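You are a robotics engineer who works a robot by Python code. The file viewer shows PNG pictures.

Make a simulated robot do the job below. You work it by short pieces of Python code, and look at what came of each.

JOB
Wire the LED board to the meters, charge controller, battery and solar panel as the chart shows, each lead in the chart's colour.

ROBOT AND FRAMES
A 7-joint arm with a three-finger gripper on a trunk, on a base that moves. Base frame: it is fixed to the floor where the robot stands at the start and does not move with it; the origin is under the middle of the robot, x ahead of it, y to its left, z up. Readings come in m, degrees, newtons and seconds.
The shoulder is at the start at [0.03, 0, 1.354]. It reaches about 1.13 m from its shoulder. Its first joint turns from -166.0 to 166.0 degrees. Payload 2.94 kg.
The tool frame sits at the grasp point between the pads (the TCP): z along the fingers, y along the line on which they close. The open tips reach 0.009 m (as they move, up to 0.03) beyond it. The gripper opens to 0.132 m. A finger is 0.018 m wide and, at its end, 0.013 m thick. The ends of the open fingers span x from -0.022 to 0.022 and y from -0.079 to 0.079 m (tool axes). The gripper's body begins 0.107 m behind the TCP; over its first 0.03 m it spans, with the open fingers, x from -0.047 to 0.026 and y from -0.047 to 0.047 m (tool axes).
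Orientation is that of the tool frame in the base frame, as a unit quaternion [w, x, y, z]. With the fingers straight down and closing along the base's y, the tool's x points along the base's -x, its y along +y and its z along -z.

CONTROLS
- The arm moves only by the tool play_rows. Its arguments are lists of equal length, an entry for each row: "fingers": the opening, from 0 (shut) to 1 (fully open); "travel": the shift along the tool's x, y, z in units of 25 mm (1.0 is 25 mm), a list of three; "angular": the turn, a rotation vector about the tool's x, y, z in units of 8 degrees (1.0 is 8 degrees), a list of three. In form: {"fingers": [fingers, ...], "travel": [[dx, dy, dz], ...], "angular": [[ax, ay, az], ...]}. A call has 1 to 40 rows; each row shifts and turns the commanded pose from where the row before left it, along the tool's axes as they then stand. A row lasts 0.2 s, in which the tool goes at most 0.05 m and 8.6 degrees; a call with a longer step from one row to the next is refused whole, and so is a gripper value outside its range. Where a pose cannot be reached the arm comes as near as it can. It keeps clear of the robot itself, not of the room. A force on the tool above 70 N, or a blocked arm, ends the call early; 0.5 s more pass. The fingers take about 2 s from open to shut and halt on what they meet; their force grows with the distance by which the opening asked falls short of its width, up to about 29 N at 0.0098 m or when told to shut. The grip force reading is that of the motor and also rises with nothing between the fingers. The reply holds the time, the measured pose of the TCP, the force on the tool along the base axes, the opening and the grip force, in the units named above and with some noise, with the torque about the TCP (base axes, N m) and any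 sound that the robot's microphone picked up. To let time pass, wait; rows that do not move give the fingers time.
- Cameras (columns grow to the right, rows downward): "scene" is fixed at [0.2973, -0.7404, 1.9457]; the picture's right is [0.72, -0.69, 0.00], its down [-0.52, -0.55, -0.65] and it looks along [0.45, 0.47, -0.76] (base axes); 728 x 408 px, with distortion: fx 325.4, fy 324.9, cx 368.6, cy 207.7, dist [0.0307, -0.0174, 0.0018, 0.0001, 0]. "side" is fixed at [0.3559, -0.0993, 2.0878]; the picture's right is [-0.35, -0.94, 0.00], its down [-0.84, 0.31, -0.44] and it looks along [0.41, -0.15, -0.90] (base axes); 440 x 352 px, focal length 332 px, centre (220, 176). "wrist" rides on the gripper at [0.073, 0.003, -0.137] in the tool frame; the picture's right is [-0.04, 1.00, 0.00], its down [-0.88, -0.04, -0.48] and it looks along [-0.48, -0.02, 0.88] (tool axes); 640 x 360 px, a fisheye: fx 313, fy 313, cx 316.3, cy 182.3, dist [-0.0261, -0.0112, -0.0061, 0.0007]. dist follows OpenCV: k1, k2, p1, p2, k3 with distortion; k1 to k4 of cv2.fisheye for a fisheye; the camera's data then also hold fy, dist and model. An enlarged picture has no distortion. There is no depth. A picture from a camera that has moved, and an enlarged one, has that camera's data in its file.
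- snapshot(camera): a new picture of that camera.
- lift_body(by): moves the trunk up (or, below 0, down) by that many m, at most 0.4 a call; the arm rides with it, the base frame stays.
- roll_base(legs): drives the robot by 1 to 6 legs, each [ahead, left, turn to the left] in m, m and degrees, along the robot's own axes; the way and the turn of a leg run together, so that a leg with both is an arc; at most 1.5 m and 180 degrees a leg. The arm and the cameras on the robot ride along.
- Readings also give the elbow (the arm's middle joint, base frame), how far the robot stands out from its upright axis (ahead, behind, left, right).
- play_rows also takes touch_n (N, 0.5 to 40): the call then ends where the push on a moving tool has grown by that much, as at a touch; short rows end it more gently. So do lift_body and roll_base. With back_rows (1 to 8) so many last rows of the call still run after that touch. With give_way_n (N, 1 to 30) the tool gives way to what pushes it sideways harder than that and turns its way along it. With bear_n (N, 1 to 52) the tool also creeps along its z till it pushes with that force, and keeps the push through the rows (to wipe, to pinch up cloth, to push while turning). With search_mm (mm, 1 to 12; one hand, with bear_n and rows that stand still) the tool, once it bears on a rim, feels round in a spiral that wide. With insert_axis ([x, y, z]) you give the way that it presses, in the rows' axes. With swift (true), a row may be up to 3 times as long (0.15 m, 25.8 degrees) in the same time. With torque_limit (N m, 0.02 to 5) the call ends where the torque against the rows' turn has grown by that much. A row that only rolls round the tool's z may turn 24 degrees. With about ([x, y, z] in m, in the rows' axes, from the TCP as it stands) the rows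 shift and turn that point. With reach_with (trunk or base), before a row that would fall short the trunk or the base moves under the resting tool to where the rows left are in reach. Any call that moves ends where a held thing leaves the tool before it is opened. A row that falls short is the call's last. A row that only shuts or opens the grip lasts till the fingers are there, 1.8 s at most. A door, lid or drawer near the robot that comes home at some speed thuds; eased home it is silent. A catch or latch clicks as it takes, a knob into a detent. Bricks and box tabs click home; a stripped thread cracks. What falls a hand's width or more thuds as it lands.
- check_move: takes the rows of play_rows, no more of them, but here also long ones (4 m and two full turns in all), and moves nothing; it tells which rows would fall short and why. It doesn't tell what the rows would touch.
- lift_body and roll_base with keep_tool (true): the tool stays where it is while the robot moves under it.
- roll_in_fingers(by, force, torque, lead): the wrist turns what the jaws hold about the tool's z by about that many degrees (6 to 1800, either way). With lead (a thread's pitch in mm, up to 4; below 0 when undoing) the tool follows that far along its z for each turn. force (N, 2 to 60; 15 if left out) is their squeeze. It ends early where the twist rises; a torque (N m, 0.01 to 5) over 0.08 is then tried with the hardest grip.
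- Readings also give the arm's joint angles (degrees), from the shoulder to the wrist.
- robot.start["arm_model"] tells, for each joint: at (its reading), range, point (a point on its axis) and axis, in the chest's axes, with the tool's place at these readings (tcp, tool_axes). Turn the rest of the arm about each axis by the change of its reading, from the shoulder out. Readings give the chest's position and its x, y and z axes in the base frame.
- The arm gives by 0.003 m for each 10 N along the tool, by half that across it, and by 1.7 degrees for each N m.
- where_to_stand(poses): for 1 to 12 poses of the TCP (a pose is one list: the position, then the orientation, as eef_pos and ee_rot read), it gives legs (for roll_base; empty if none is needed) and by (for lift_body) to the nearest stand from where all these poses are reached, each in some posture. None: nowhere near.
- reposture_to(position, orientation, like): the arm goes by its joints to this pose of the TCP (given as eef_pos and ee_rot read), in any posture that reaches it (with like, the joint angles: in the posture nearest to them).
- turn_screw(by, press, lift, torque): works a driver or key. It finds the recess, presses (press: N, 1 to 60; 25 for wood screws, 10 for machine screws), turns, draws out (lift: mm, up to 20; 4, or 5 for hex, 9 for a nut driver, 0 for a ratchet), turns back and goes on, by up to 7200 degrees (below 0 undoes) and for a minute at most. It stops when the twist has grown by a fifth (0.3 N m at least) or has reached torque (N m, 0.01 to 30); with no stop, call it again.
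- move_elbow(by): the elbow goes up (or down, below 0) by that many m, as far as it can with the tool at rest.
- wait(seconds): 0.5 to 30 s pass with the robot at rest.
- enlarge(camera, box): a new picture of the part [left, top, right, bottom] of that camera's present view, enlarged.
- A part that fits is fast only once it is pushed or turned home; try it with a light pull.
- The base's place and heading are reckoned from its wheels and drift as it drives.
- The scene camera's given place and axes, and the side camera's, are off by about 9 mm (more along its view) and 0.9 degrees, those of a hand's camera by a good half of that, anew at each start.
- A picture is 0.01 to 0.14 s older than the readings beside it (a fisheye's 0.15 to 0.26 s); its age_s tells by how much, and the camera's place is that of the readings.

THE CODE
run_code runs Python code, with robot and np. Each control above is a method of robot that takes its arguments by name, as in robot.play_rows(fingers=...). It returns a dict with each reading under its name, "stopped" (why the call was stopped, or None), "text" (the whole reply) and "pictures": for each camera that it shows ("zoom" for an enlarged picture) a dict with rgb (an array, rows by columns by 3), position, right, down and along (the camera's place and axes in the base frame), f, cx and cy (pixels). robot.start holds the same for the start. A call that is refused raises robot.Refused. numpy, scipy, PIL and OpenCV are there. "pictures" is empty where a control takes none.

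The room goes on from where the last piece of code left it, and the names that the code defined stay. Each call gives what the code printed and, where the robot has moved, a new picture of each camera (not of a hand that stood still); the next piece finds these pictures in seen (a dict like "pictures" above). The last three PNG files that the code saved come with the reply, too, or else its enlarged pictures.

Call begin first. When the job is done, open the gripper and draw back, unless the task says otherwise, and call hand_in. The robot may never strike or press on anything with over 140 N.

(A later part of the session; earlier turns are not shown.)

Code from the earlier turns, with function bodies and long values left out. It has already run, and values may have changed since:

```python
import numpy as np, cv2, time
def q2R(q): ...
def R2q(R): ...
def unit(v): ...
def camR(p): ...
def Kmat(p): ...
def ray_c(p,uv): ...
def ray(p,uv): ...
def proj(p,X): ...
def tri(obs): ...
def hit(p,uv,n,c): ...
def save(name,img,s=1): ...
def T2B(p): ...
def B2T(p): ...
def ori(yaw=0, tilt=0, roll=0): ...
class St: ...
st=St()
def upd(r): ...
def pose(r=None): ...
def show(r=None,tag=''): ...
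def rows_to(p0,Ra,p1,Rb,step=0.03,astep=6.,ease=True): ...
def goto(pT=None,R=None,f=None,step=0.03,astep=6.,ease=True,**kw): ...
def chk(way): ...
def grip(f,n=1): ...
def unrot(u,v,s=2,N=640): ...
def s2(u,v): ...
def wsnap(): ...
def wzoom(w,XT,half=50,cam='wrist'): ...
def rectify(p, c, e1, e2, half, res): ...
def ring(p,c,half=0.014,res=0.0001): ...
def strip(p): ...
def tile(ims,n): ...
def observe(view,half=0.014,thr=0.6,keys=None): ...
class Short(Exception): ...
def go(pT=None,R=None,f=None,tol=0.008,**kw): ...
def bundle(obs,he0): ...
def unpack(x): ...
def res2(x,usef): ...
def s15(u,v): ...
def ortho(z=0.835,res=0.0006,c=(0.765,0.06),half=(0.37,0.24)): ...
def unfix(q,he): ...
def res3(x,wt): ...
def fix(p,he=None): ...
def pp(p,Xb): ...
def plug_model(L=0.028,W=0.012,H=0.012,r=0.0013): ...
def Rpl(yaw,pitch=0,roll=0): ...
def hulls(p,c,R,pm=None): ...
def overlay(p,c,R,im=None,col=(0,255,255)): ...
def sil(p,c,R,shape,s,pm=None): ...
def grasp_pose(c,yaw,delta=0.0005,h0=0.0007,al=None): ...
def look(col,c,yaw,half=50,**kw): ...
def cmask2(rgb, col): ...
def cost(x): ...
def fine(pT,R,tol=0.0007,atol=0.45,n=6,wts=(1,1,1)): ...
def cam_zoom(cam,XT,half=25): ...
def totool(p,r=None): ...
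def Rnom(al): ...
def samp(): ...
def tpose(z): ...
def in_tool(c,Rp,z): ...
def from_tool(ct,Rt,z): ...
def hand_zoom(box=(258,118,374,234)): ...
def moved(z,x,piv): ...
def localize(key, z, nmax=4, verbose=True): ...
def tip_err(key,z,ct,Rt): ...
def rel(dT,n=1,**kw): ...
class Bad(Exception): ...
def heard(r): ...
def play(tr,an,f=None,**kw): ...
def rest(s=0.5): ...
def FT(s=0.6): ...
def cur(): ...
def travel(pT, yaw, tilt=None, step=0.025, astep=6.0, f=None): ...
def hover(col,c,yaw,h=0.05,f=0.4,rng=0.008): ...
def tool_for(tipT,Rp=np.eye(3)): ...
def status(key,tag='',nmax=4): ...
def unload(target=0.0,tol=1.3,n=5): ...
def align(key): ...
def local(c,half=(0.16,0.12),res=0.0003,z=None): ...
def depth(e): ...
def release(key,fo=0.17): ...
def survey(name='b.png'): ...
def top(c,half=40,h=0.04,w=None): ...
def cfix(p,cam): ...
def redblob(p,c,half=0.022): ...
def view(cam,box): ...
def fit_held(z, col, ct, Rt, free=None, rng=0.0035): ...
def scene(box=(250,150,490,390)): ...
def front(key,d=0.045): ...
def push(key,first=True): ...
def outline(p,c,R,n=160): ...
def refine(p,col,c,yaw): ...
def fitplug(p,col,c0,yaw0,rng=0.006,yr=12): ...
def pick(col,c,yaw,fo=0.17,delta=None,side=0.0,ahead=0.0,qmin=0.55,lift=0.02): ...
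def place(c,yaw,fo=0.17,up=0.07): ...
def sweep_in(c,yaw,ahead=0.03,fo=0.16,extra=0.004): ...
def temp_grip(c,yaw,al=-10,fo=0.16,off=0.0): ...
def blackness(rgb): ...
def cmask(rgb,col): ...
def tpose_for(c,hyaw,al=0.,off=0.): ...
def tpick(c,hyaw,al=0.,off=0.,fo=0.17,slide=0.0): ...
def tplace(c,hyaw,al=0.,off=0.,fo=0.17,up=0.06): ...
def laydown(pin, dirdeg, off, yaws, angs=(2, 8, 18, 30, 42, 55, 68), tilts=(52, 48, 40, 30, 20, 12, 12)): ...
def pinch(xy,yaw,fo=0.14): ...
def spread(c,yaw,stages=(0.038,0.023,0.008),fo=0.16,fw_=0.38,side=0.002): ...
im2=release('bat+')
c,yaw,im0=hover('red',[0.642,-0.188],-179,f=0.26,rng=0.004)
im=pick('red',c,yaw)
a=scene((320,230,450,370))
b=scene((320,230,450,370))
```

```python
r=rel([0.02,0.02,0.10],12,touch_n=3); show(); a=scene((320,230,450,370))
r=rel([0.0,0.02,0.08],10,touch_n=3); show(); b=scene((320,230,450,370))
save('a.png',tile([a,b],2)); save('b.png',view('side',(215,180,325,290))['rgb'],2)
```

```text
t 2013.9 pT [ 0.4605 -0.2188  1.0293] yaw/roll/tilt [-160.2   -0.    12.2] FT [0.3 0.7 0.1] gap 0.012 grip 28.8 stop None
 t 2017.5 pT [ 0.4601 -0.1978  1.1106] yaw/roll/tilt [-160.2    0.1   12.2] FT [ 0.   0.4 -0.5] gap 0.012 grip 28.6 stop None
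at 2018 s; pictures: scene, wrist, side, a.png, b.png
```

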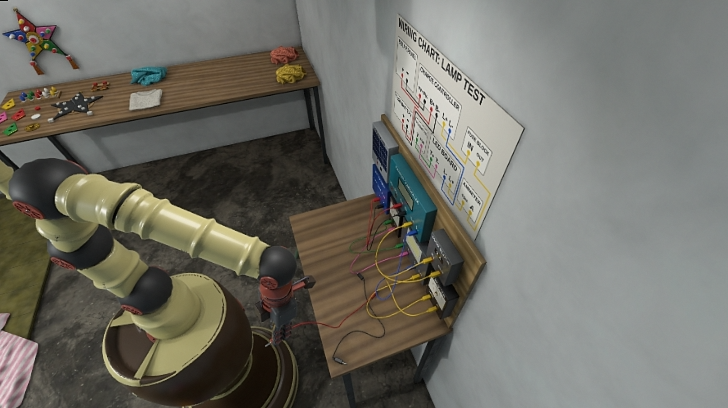

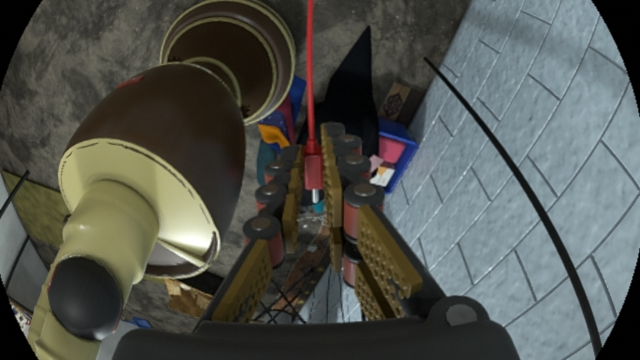

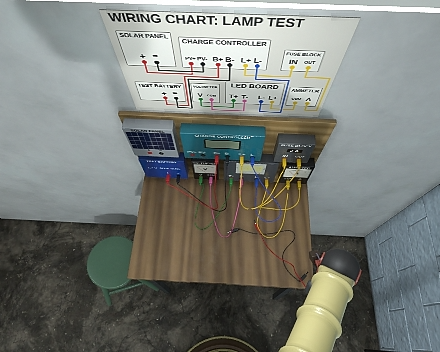

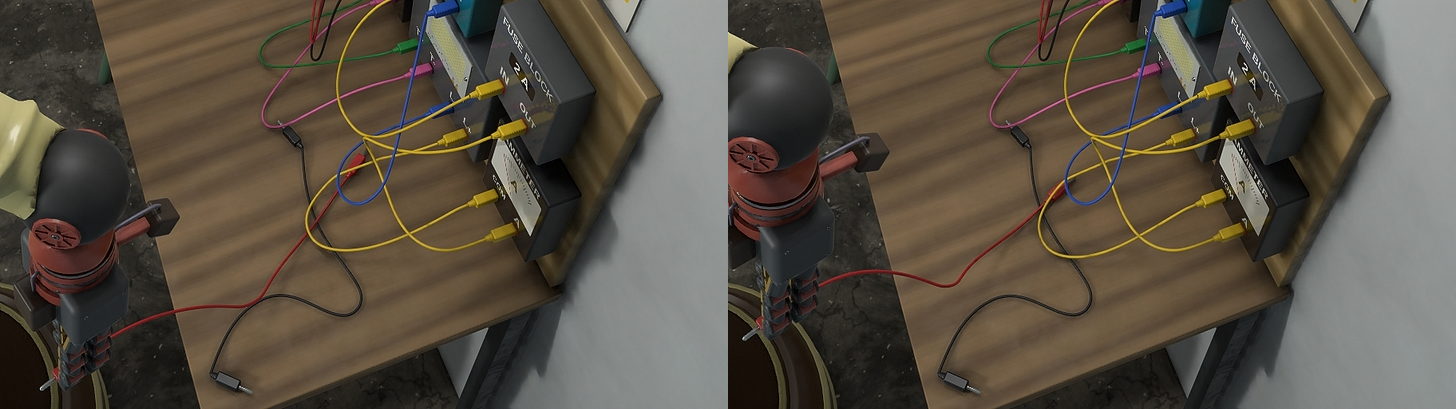

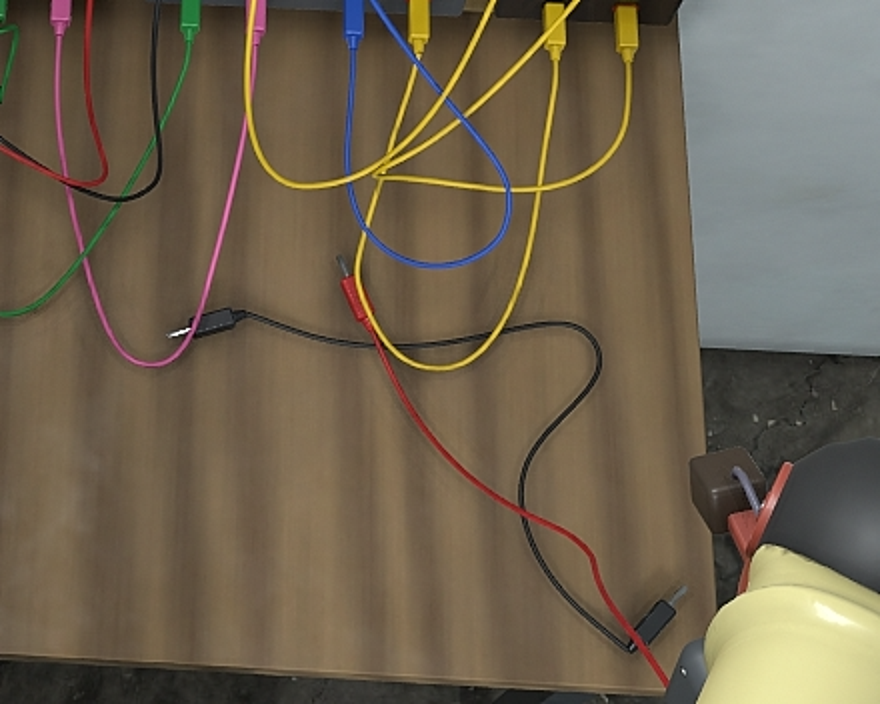

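```python
way=[([0.48,-0.16,1.19],-120,12),([0.52,-0.10,1.26],-70,30),([0.58,-0.06,1.32],-25,48),([0.61,-0.04,1.36],-15,52)]
t=chk([(p,ori(y,t)) for p,y,t in way])['text']; print(t); ims=[]
if 'every row' in t:
    for i,(p,y,t) in enumerate(way): travel(p,y,t,step=0.007); ims.append(scene((300,220,440,370)))
    rest(2); show(); save('a.png',tile(ims,2))
```

```text
every row is in reach
 t 2036.8 pT [ 0.6105 -0.0392  1.3608] yaw/roll/tilt [-15.    0.5  52.1] FT [ 0.4  0.3 -0.4] gap 0.012 grip 28.7 stop None
at 2037 s; pictures: scene, wrist, side, a.png
```

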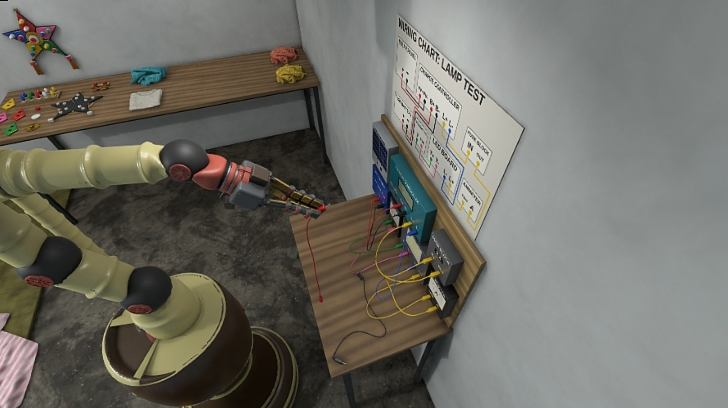

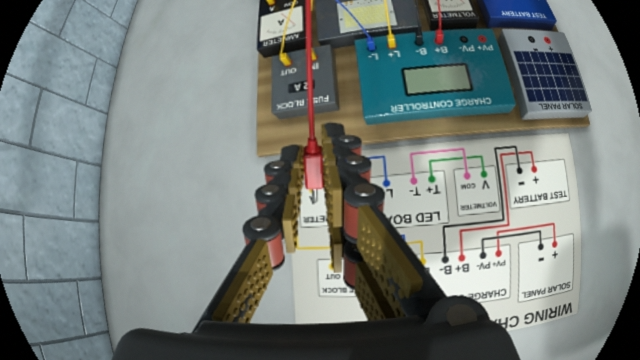

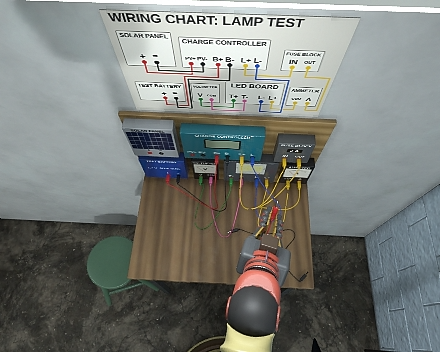

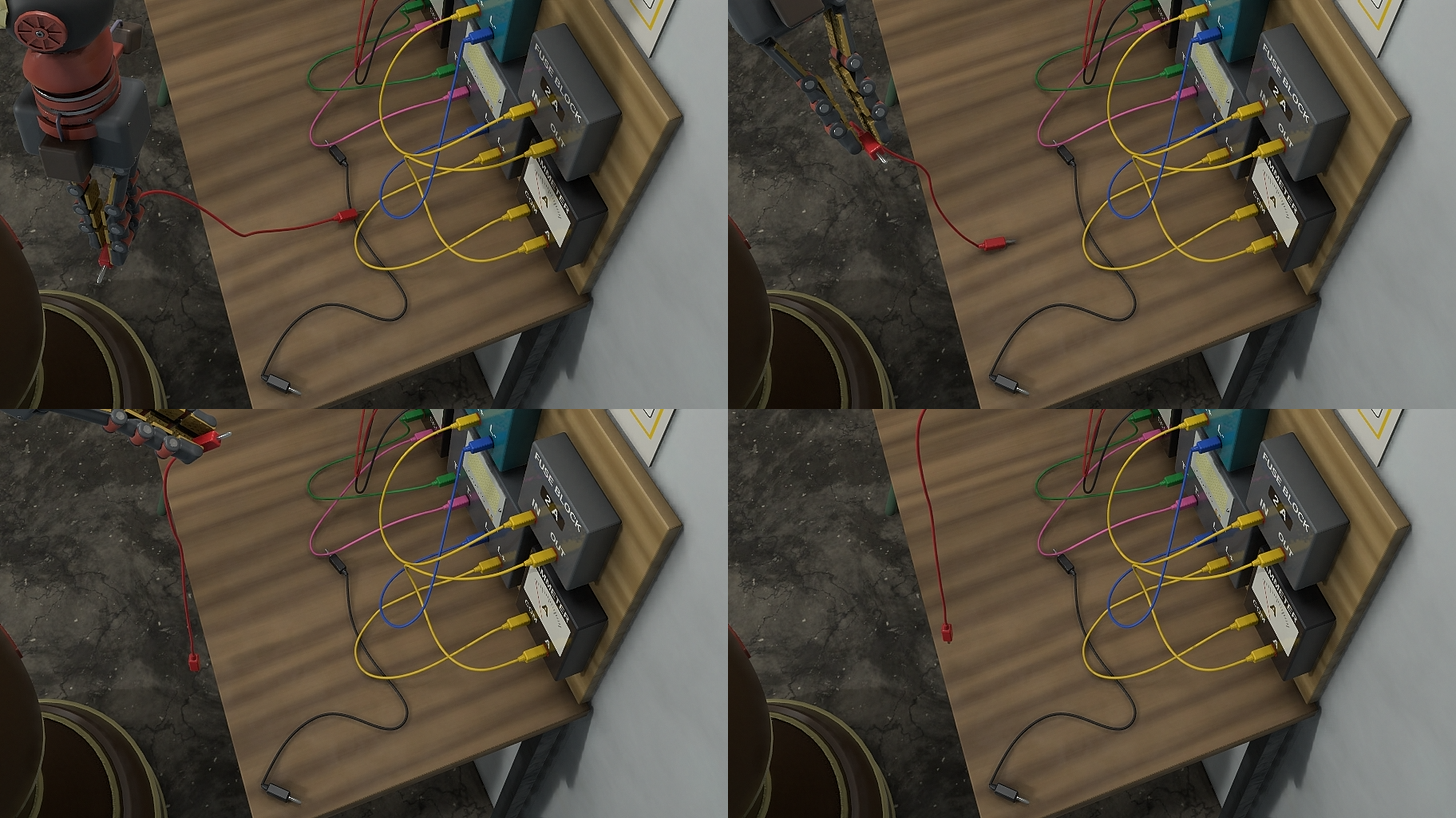

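```python
laydown([0.61,-0.08],88,np.array([-0.02,0.01,-0.487]),yaws=(-15,-5,10,35,60,80,88))
travel([0.62,0.375,0.90],88,step=0.01)
place([0.62,0.39],88)
save('b.png',scene(),1.3)
c,yaw,im0=hover('red',[0.62,0.39],88,f=0.26,rng=0.004); save('a.png',im0)
```

```text
plug red [0.6178 0.3912 0.8057] 87.0 fill 0.97
at 2075 s; pictures: scene, wrist, side, b.png, a.png
```

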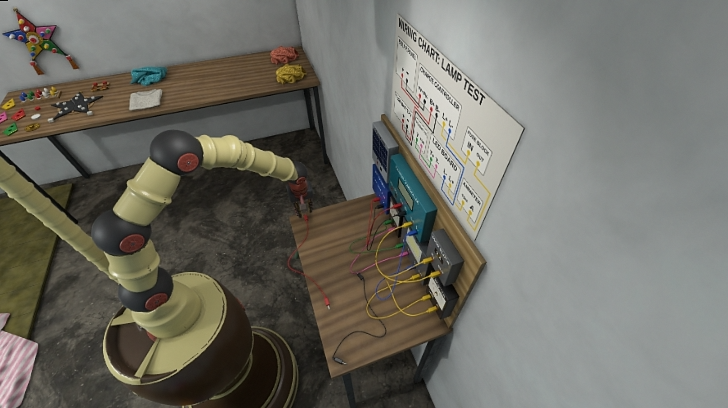

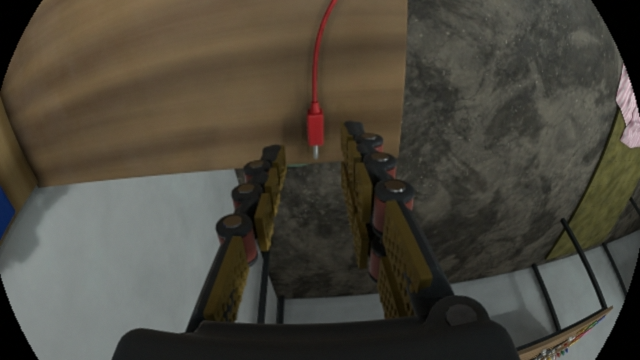

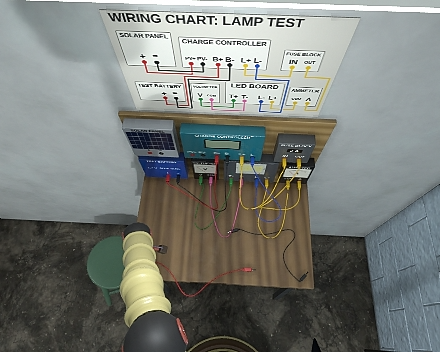

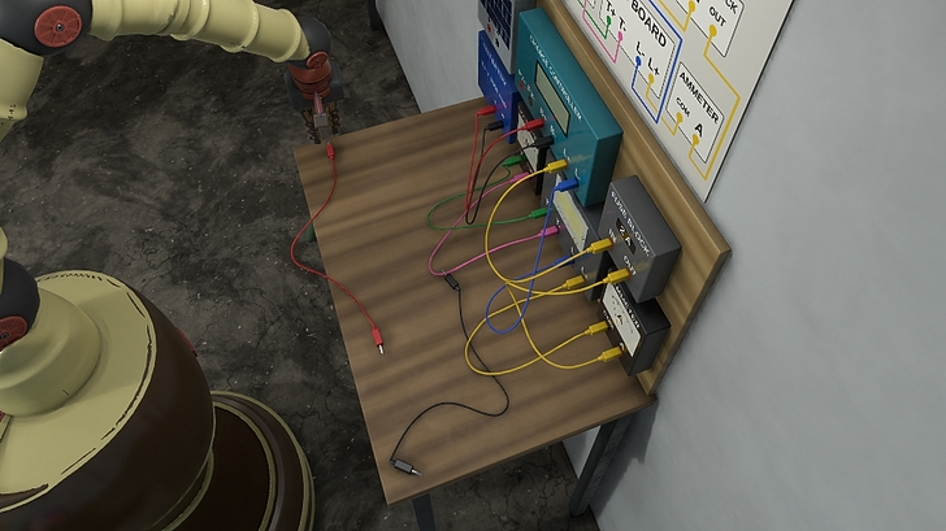

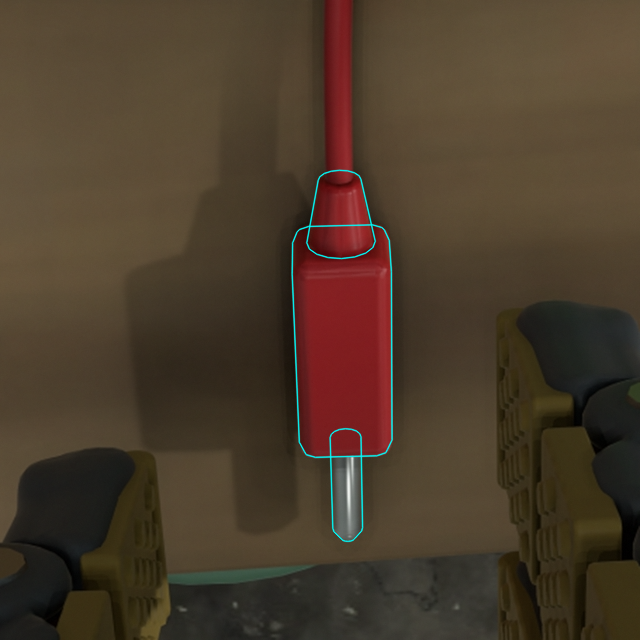

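```python
im=pick('red',c,yaw,delta=0.0024); save('a.png',im)
travel([0.66,0.45,0.93],80,step=0.01)
travel([0.66,0.53,1.06],70,step=0.01); a=scene((270,150,430,330))
travel([0.78,0.44,1.11],30,step=0.01)
travel(front('S+')+[-0.01,0,0],0,step=0.01)
save('b.png',tile([a,scene((270,150,430,330))],2))
im=align('S+'); save('c.png',im)
```

```text
at table: along 0.4 across 0.7 dz 0.1 eefz 0.8333 fit 0.97
gap 0.0119 grip 29.0 F [ 0.7 -0.  -0.1]
held [-0.0115 -0.0001  0.0307] [1.1 0. ] 3.29 gap 0.0119
in hand [-0.  0.] 4.72
far tip [-15.1   0.7   2.4] ang [-0.1  0.  -0.3] F [ 0.7 -0.1 -1. ] Tq [-0.02  0.02 -0.02] gap 0.0119
near tip [-4.5  0.9  0. ] ang [-0.   0.1 -0.3] F [ 0.5  0.8 -0.4] Tq [ 0.02 -0.    0.  ] gap 0.0119
near tip [-4.5  0.9  0.2] ang [-0.1  0.1 -0.3] F [0.9 0.  0.5] Tq [-0.04 -0.01  0.01] gap 0.0119
near tip [-4.3  0.4  1.8] ang [ 0.   0.  -0.2] F [ 0.4 -0.2 -0.1] Tq [0.01 0.02 0.03] gap 0.0119
near tip [-4.6  0.1  0.2] ang [-0.1 -0.1 -0.3] F [ 0.1 -0.1  0.3] Tq [0.04 0.02 0.03] gap 0.0119
at 2107 s; pictures: scene, wrist, side, a.png, b.png, c.png
```

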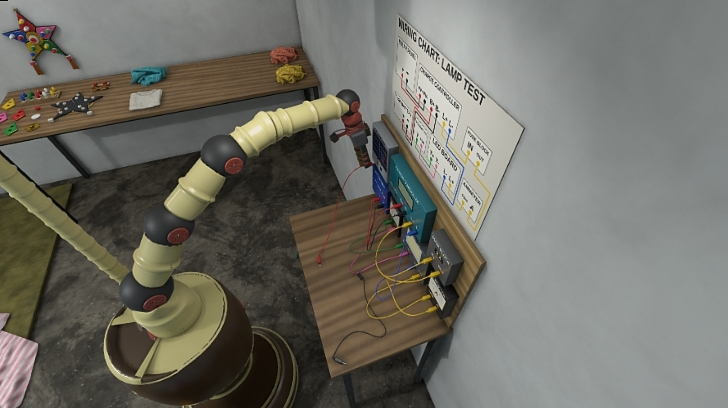

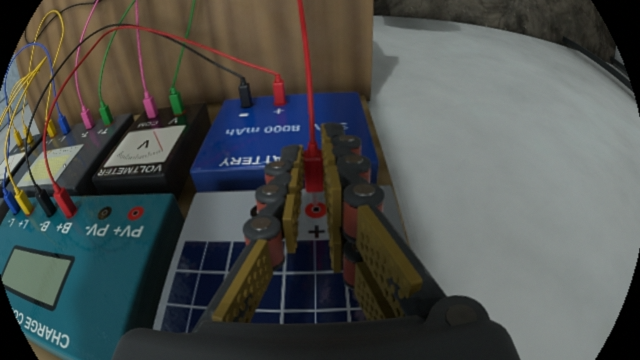

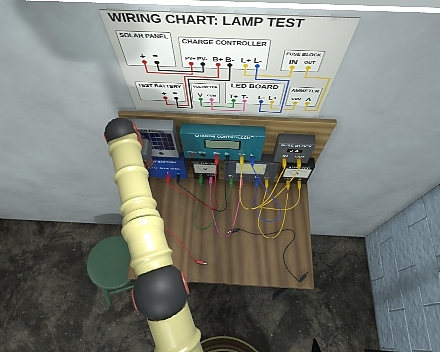

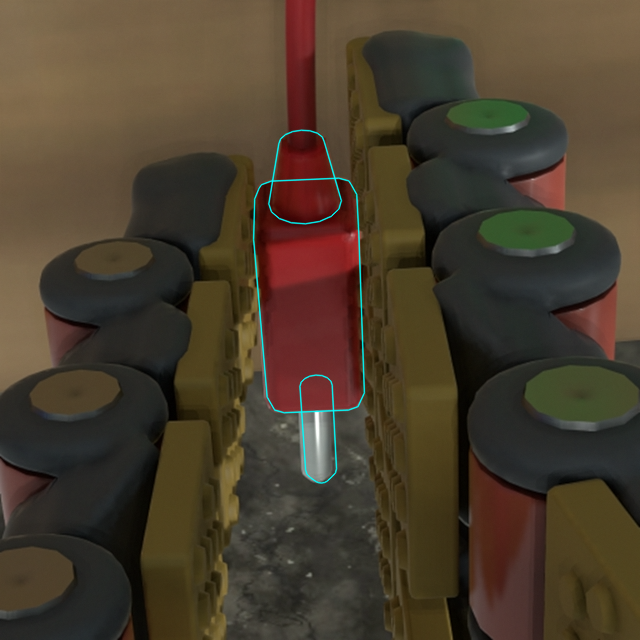

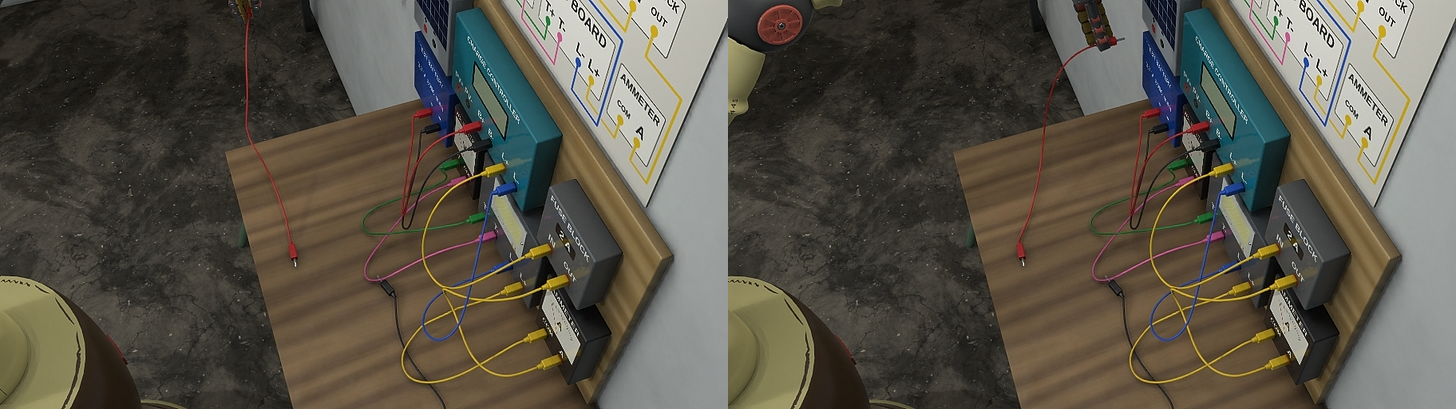

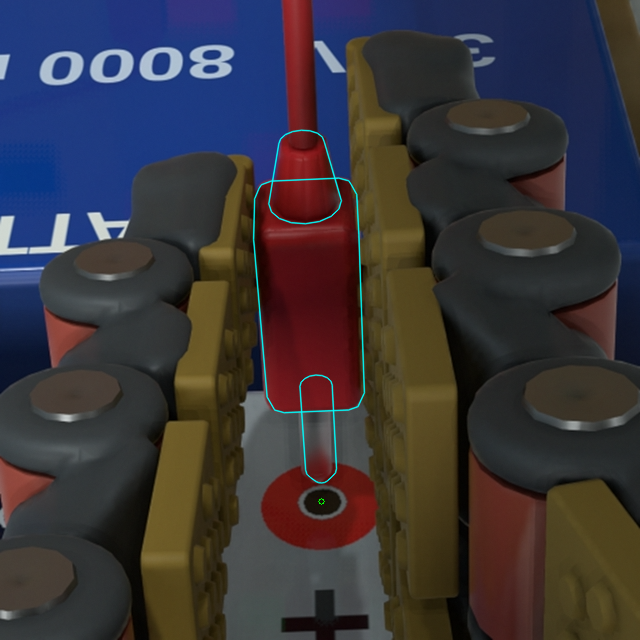

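```python
im=push('S+'); im2=release('S+'); save('a.png',tile([im,im2],2))
travel([0.80,0.32,1.18],0,12)
travel([0.64,0.14,1.10],-60,12,f=0.3); travel([0.63,0.15,0.98],-115,12); rest()
save('b.png',local([0.625,0.15],0.07,0.0002))
```

```text
enter tip [ 2.7  1.1 -0. ] ang [ 0.3  0.  -0.3] F [-0.3  0.9 -0.2] Tq [0.04 0.04 0.06] gap 0.0119
enter tip [4.2 1.  0. ] ang [ 0.2 -0.  -0.2] F [-3.2  1.  -0.5] Tq [0.05 0.08 0.12] gap 0.0119
   SOUND 2114.6 ['heard: snap']
seat tip [16.9  0.2 -0.7] ang [-0.1 -0.9 -0.4] F [-15.7  -1.5   1.4] Tq [0.01 0.35 0.  ] gap 0.0119
depth 16.3
pull tip [16.5  0.6 -0.1] ang [-0.1 -0.  -0.3] F [ 2.5 -1.3 -0.2] Tq [-0.06 -0.04 -0.03] gap 0.0119
at 2138 s; pictures: scene, wrist, side, a.png, b.png
```

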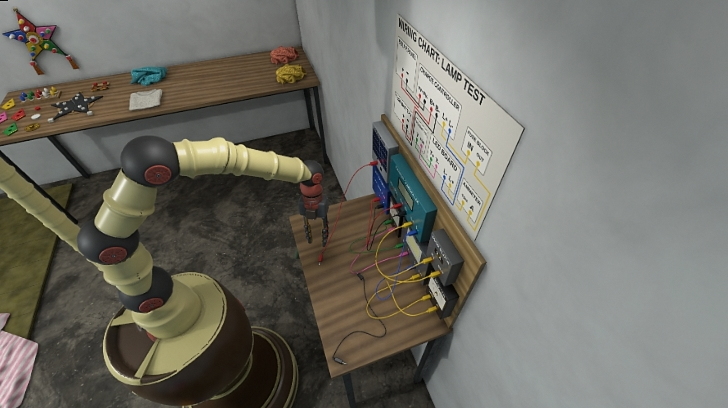

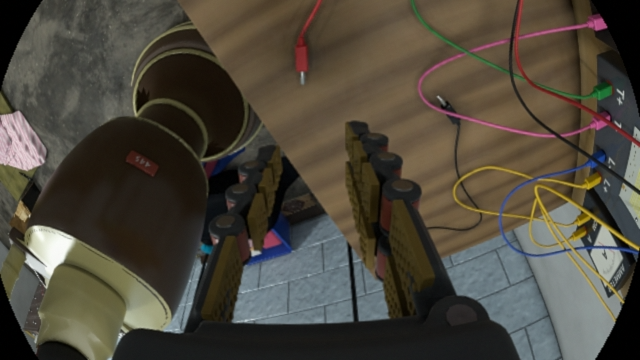

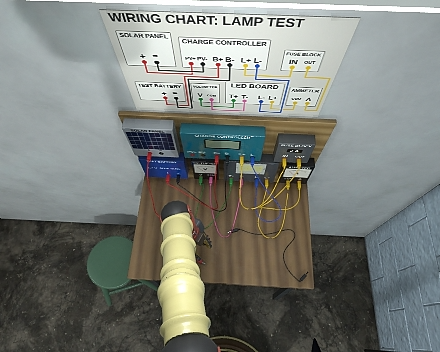

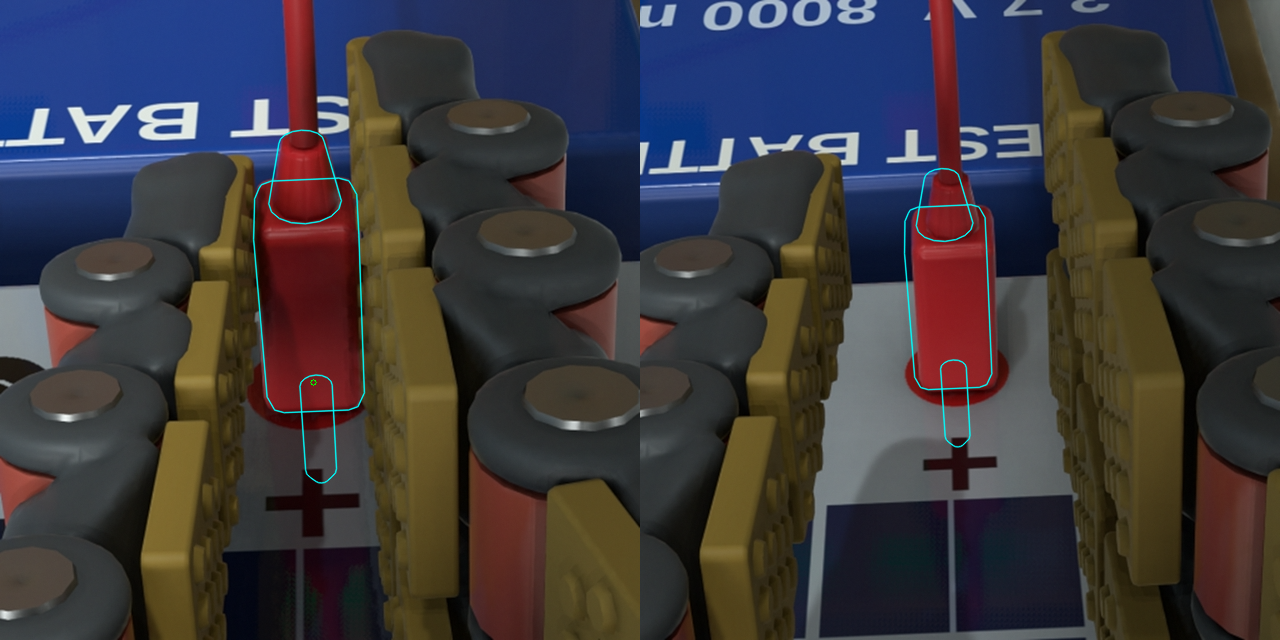

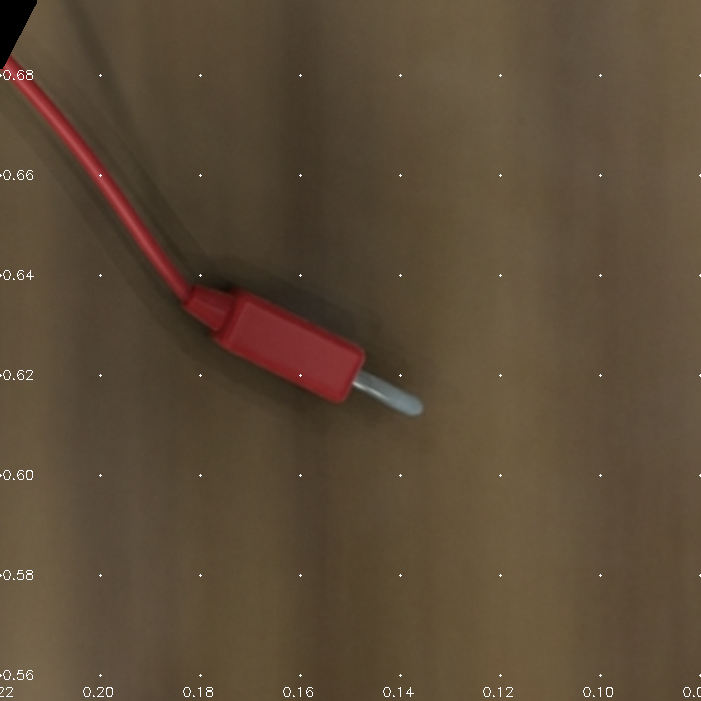

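```python
c,yaw,im0=hover('red',[0.626,0.163],-116,f=0.26,rng=0.004)
im=pick('red',c,yaw,side=0.001); save('a.png',tile([im0,im],2))
travel([0.65,0.16,1.05],-100,step=0.014)
travel([0.74,0.16,1.13],-30,step=0.012)
travel(front('PV+')+[-0.01,0,0],0,step=0.01)
save('b.png',scene((270,130,450,330)),1.3)
im=align('PV+'); save('c.png',im)
```

```text
plug red [0.6267 0.1634 0.8057] -116.2 fill 0.958
at table: along -0.3 across -0.2 dz 1.0 eefz 0.8328 fit 0.96
gap 0.0121 grip 28.6 F [-0.3 -0.1  0.3]
held [-0.0097 -0.0001  0.0301] [0.2 0. ] 3.77 gap 0.0121
in hand [0.1 0. ] 2.61
far tip [-16.    0.1   1.2] ang [ 0.3  0.4 -0.1] F [-0.9 -0.4 -0.6] Tq [ 0.02 -0.    0.03] gap 0.0121
near tip [-4.2 -0.8  0.1] ang [ 0.3 -0.  -0.1] F [0.1 0.  0.3] Tq [-0.02  0.04  0.02] gap 0.0121
near tip [-4.8 -0.   0.5] ang [ 0.3  0.2 -0.1] F [-0.9  0.7  0.3] Tq [-0.01  0.04  0.02] gap 0.0121
at 2167 s; pictures: scene, wrist, side, a.png, b.png, c.png
```

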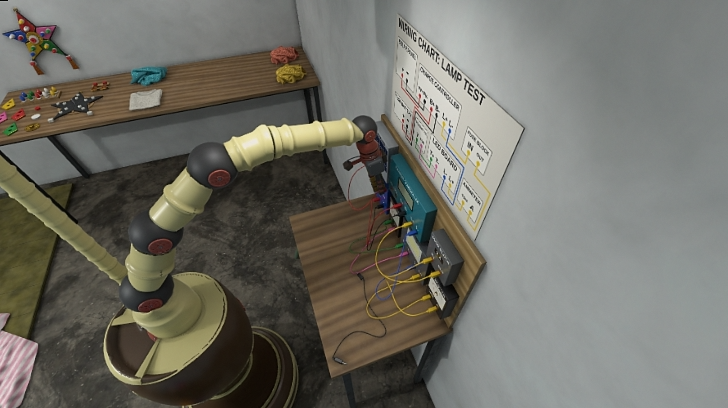

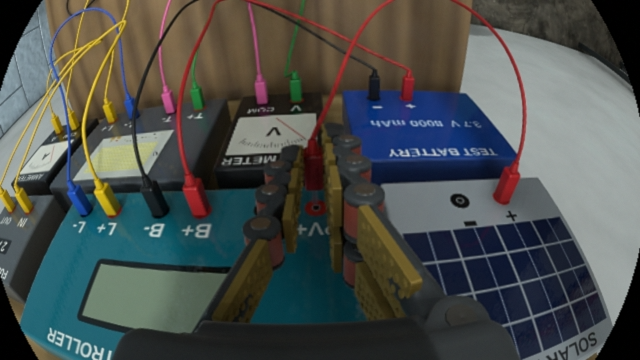

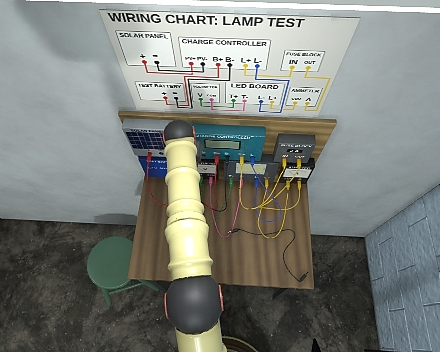

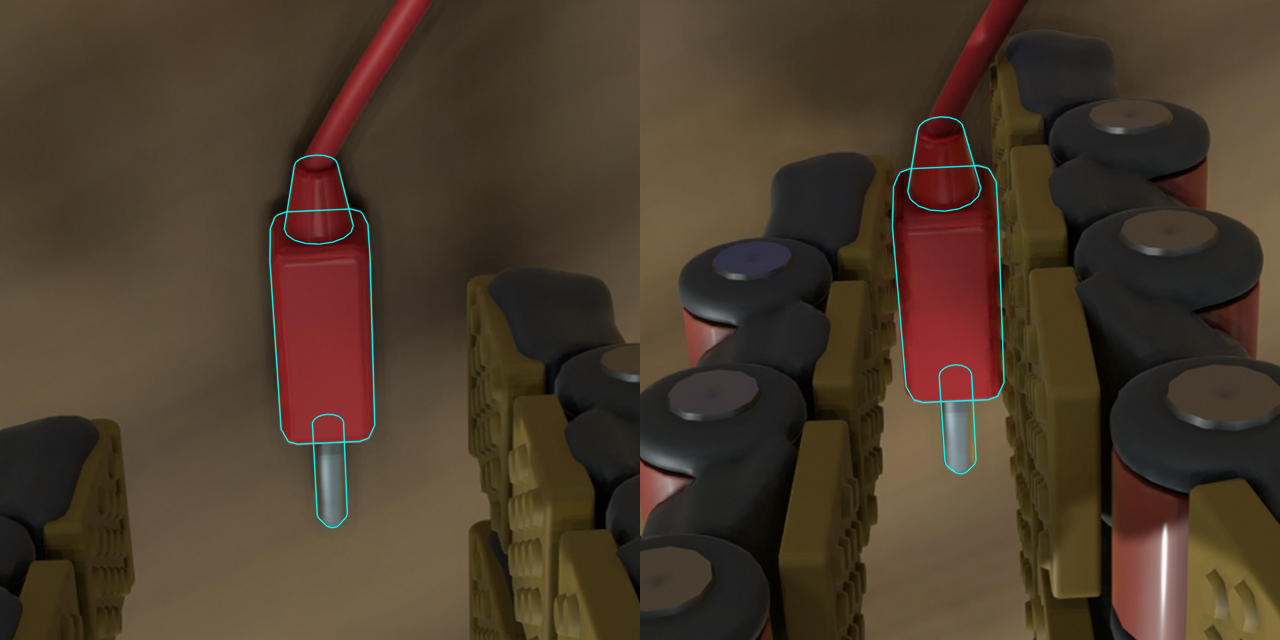

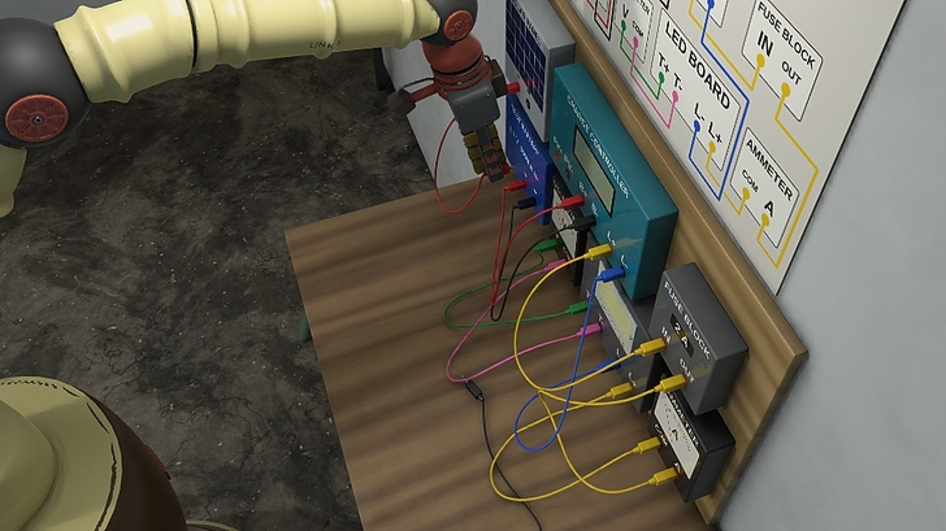

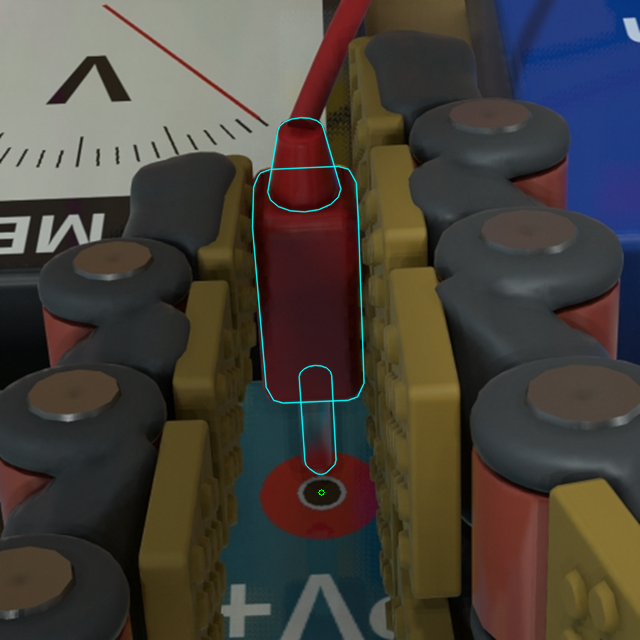

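```python
im=push('PV+'); im2=release('PV+'); save('a.png',tile([im,im2],2))
travel([0.80,0.18,1.18],0,12)
survey()
travel([0.62,-0.10,1.10],0,0,f=1.0); rest(); save('c.png',local([0.66,-0.11],0.17,0.0004))
```

```text
enter tip [ 2.8 -0.   0.3] ang [ 0.1 -0.1 -0. ] F [-0.6 -1.8 -3.3] Tq [-0.03  0.13 -0.06] gap 0.0121
   SOUND 2175.0 ['heard: snap']
seat tip [16.2 -0.1  0.3] ang [ 0.3 -0.5  0. ] F [-12.9  -0.9   1.8] Tq [-0.04  0.21 -0.01] gap 0.0121
depth 16.5
pull tip [16.3  0.1  0.2] ang [0.3 0.3 0.1] F [1.7 1.3 0.2] Tq [ 0.05 -0.07  0.05] gap 0.0121
at 2203 s; pictures: scene, wrist, side, a.png, b.png, c.png
```

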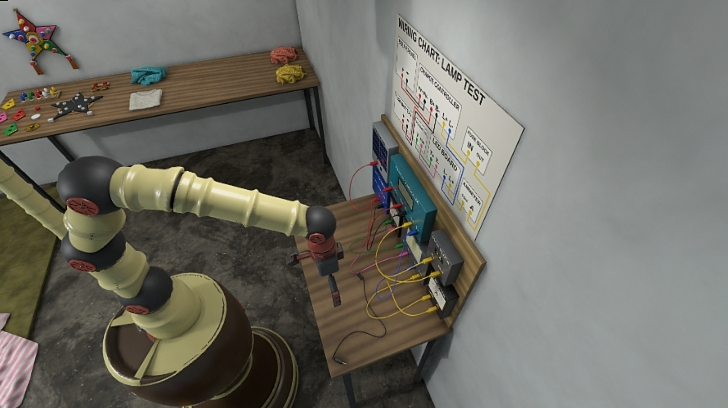

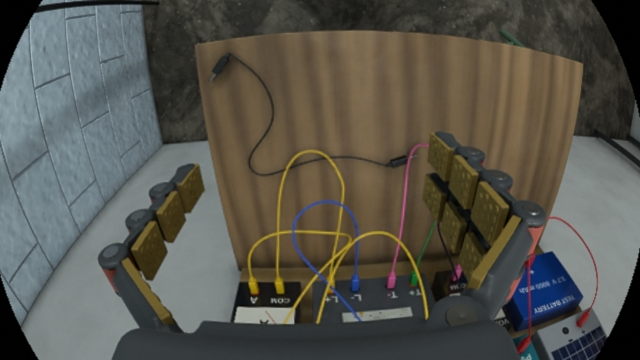

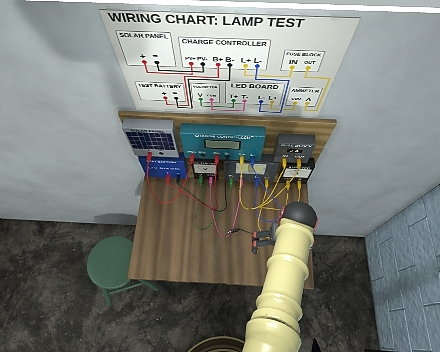

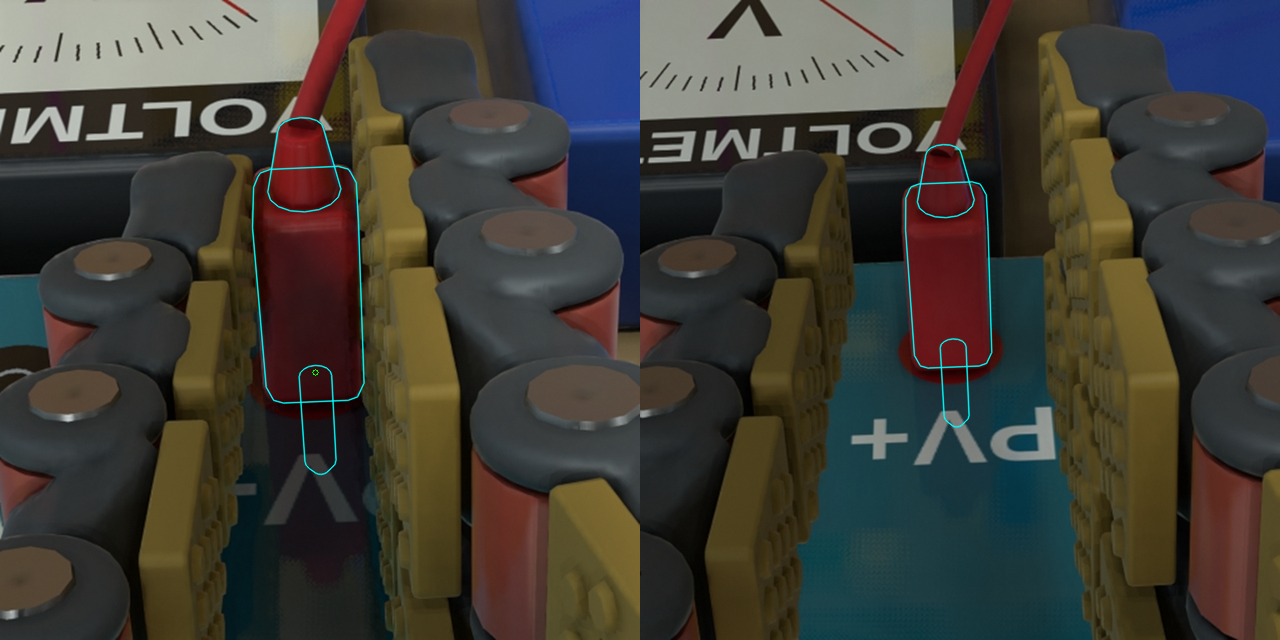

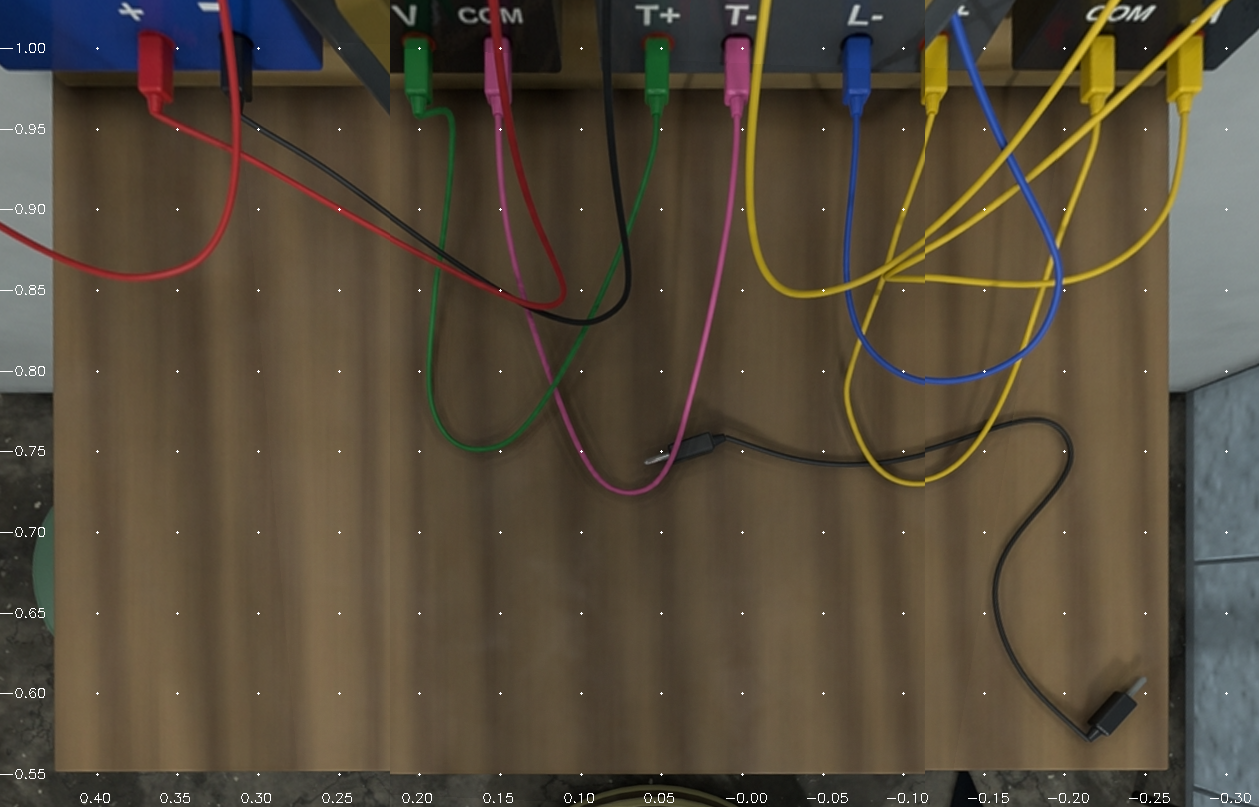

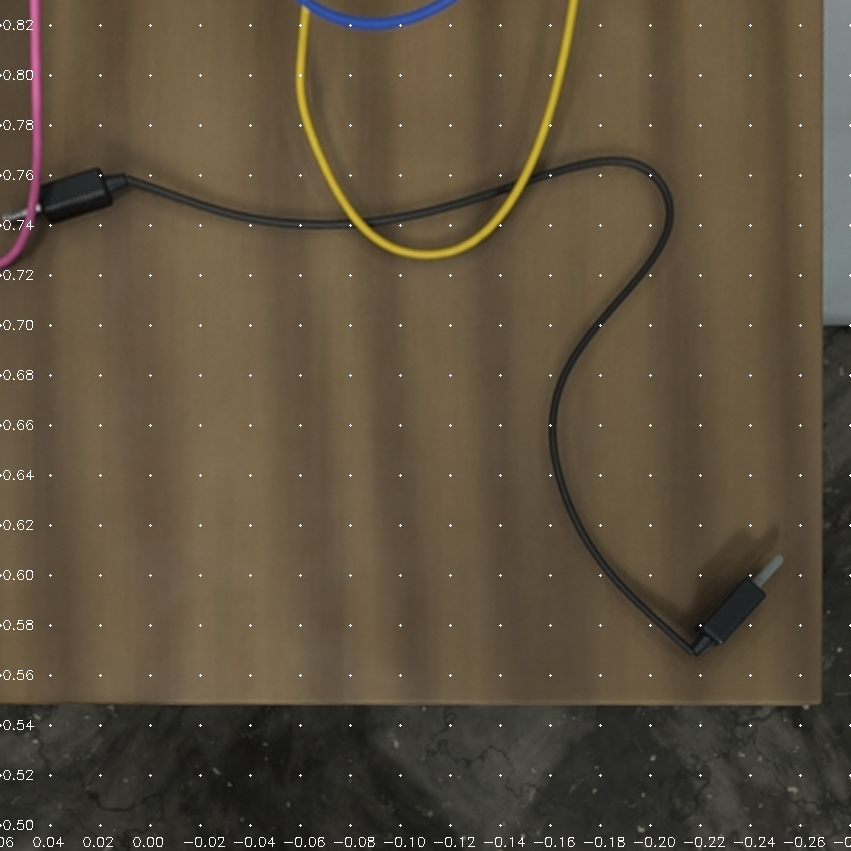

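```python
travel([0.60,-0.22,0.98],-42,12,f=0.3)
c,yaw,im0=hover('black',[0.586,-0.232],-42,f=0.3,rng=0.004)
im=tpick(c,yaw,0.,0.011); save('a.png',tile([im0,im],2))
```

```text
plug black [ 0.5862 -0.2308  0.8057] -42.7 fill 0.795
dz -0.3 gap 0.0116
at 2215 s; pictures: scene, wrist, side, a.png
```

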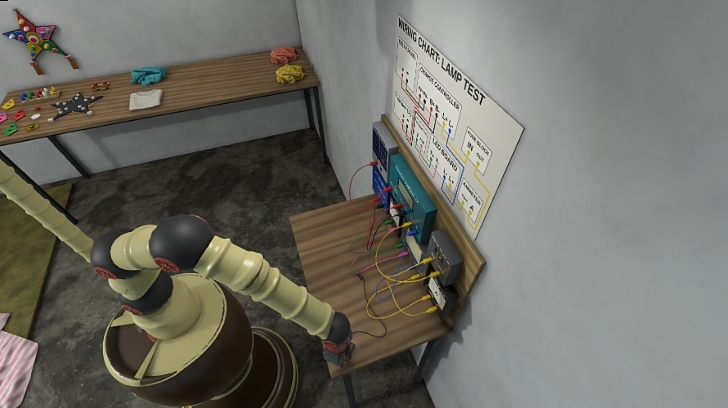

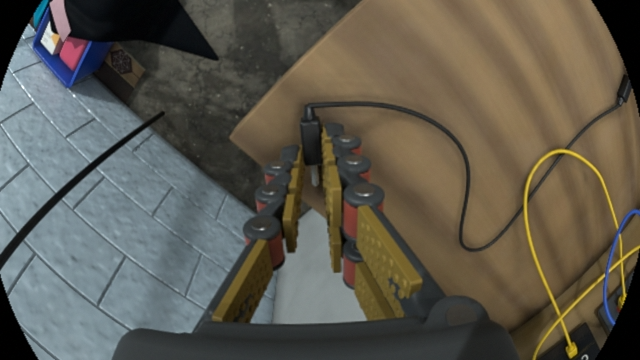

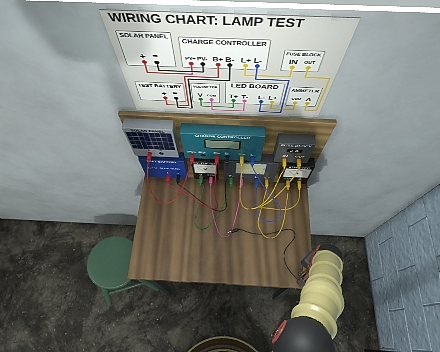

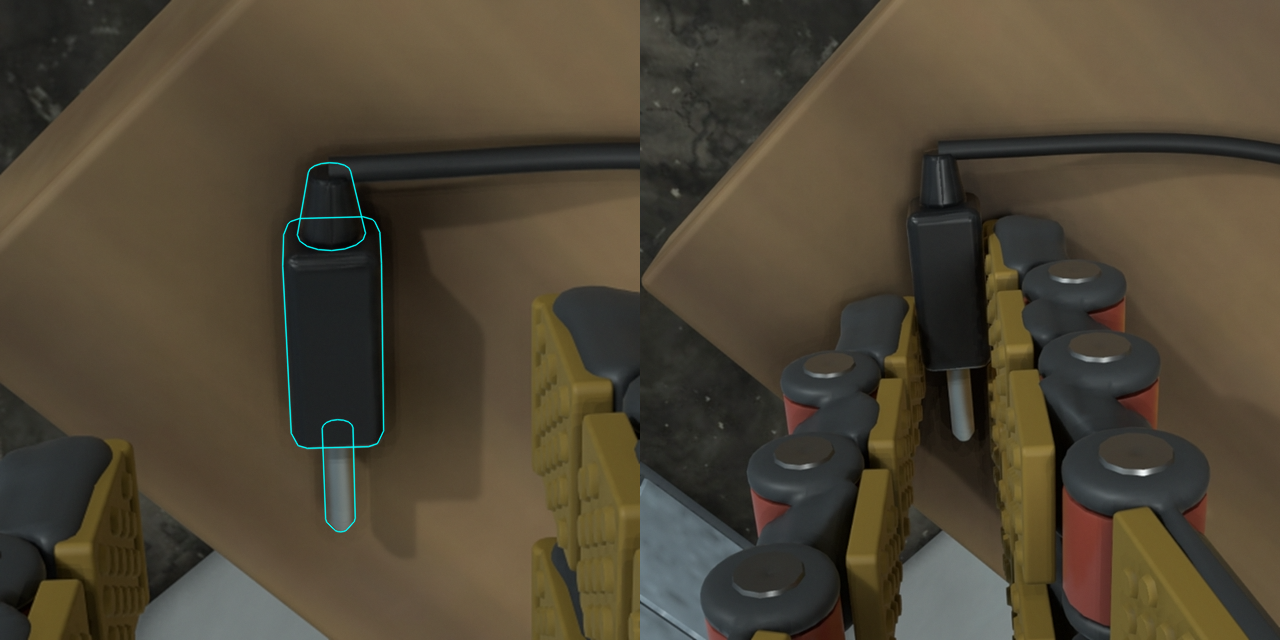

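```python
way=[([0.51,-0.25,0.88],-100,0),([0.45,-0.26,0.97],-135,0),([0.45,-0.22,1.10],-135,0),([0.48,-0.16,1.19],-120,12)]
t=chk([(p,ori(y,t)) for p,y,t in way])['text']; print(t); ims=[]
if 'every row' in t:
    for i,(p,y,t) in enumerate(way):
        travel(p,y,t,step=0.007); ims.append(scene((300,220,440,370))); F=B2T(st.r['ft_force']); print(F.round(1))
        if np.linalg.norm(F)>3: break
    save('a.png',tile(ims,2))
```

```text
every row is in reach
[-0.7  0.1 -0.7]
[-0.2 -0.6 -0.5]
[ 0.1  0.9 -0.5]
[-0.4 -0.1 -0.2]
at 2232 s; pictures: scene, wrist, side, a.png
```

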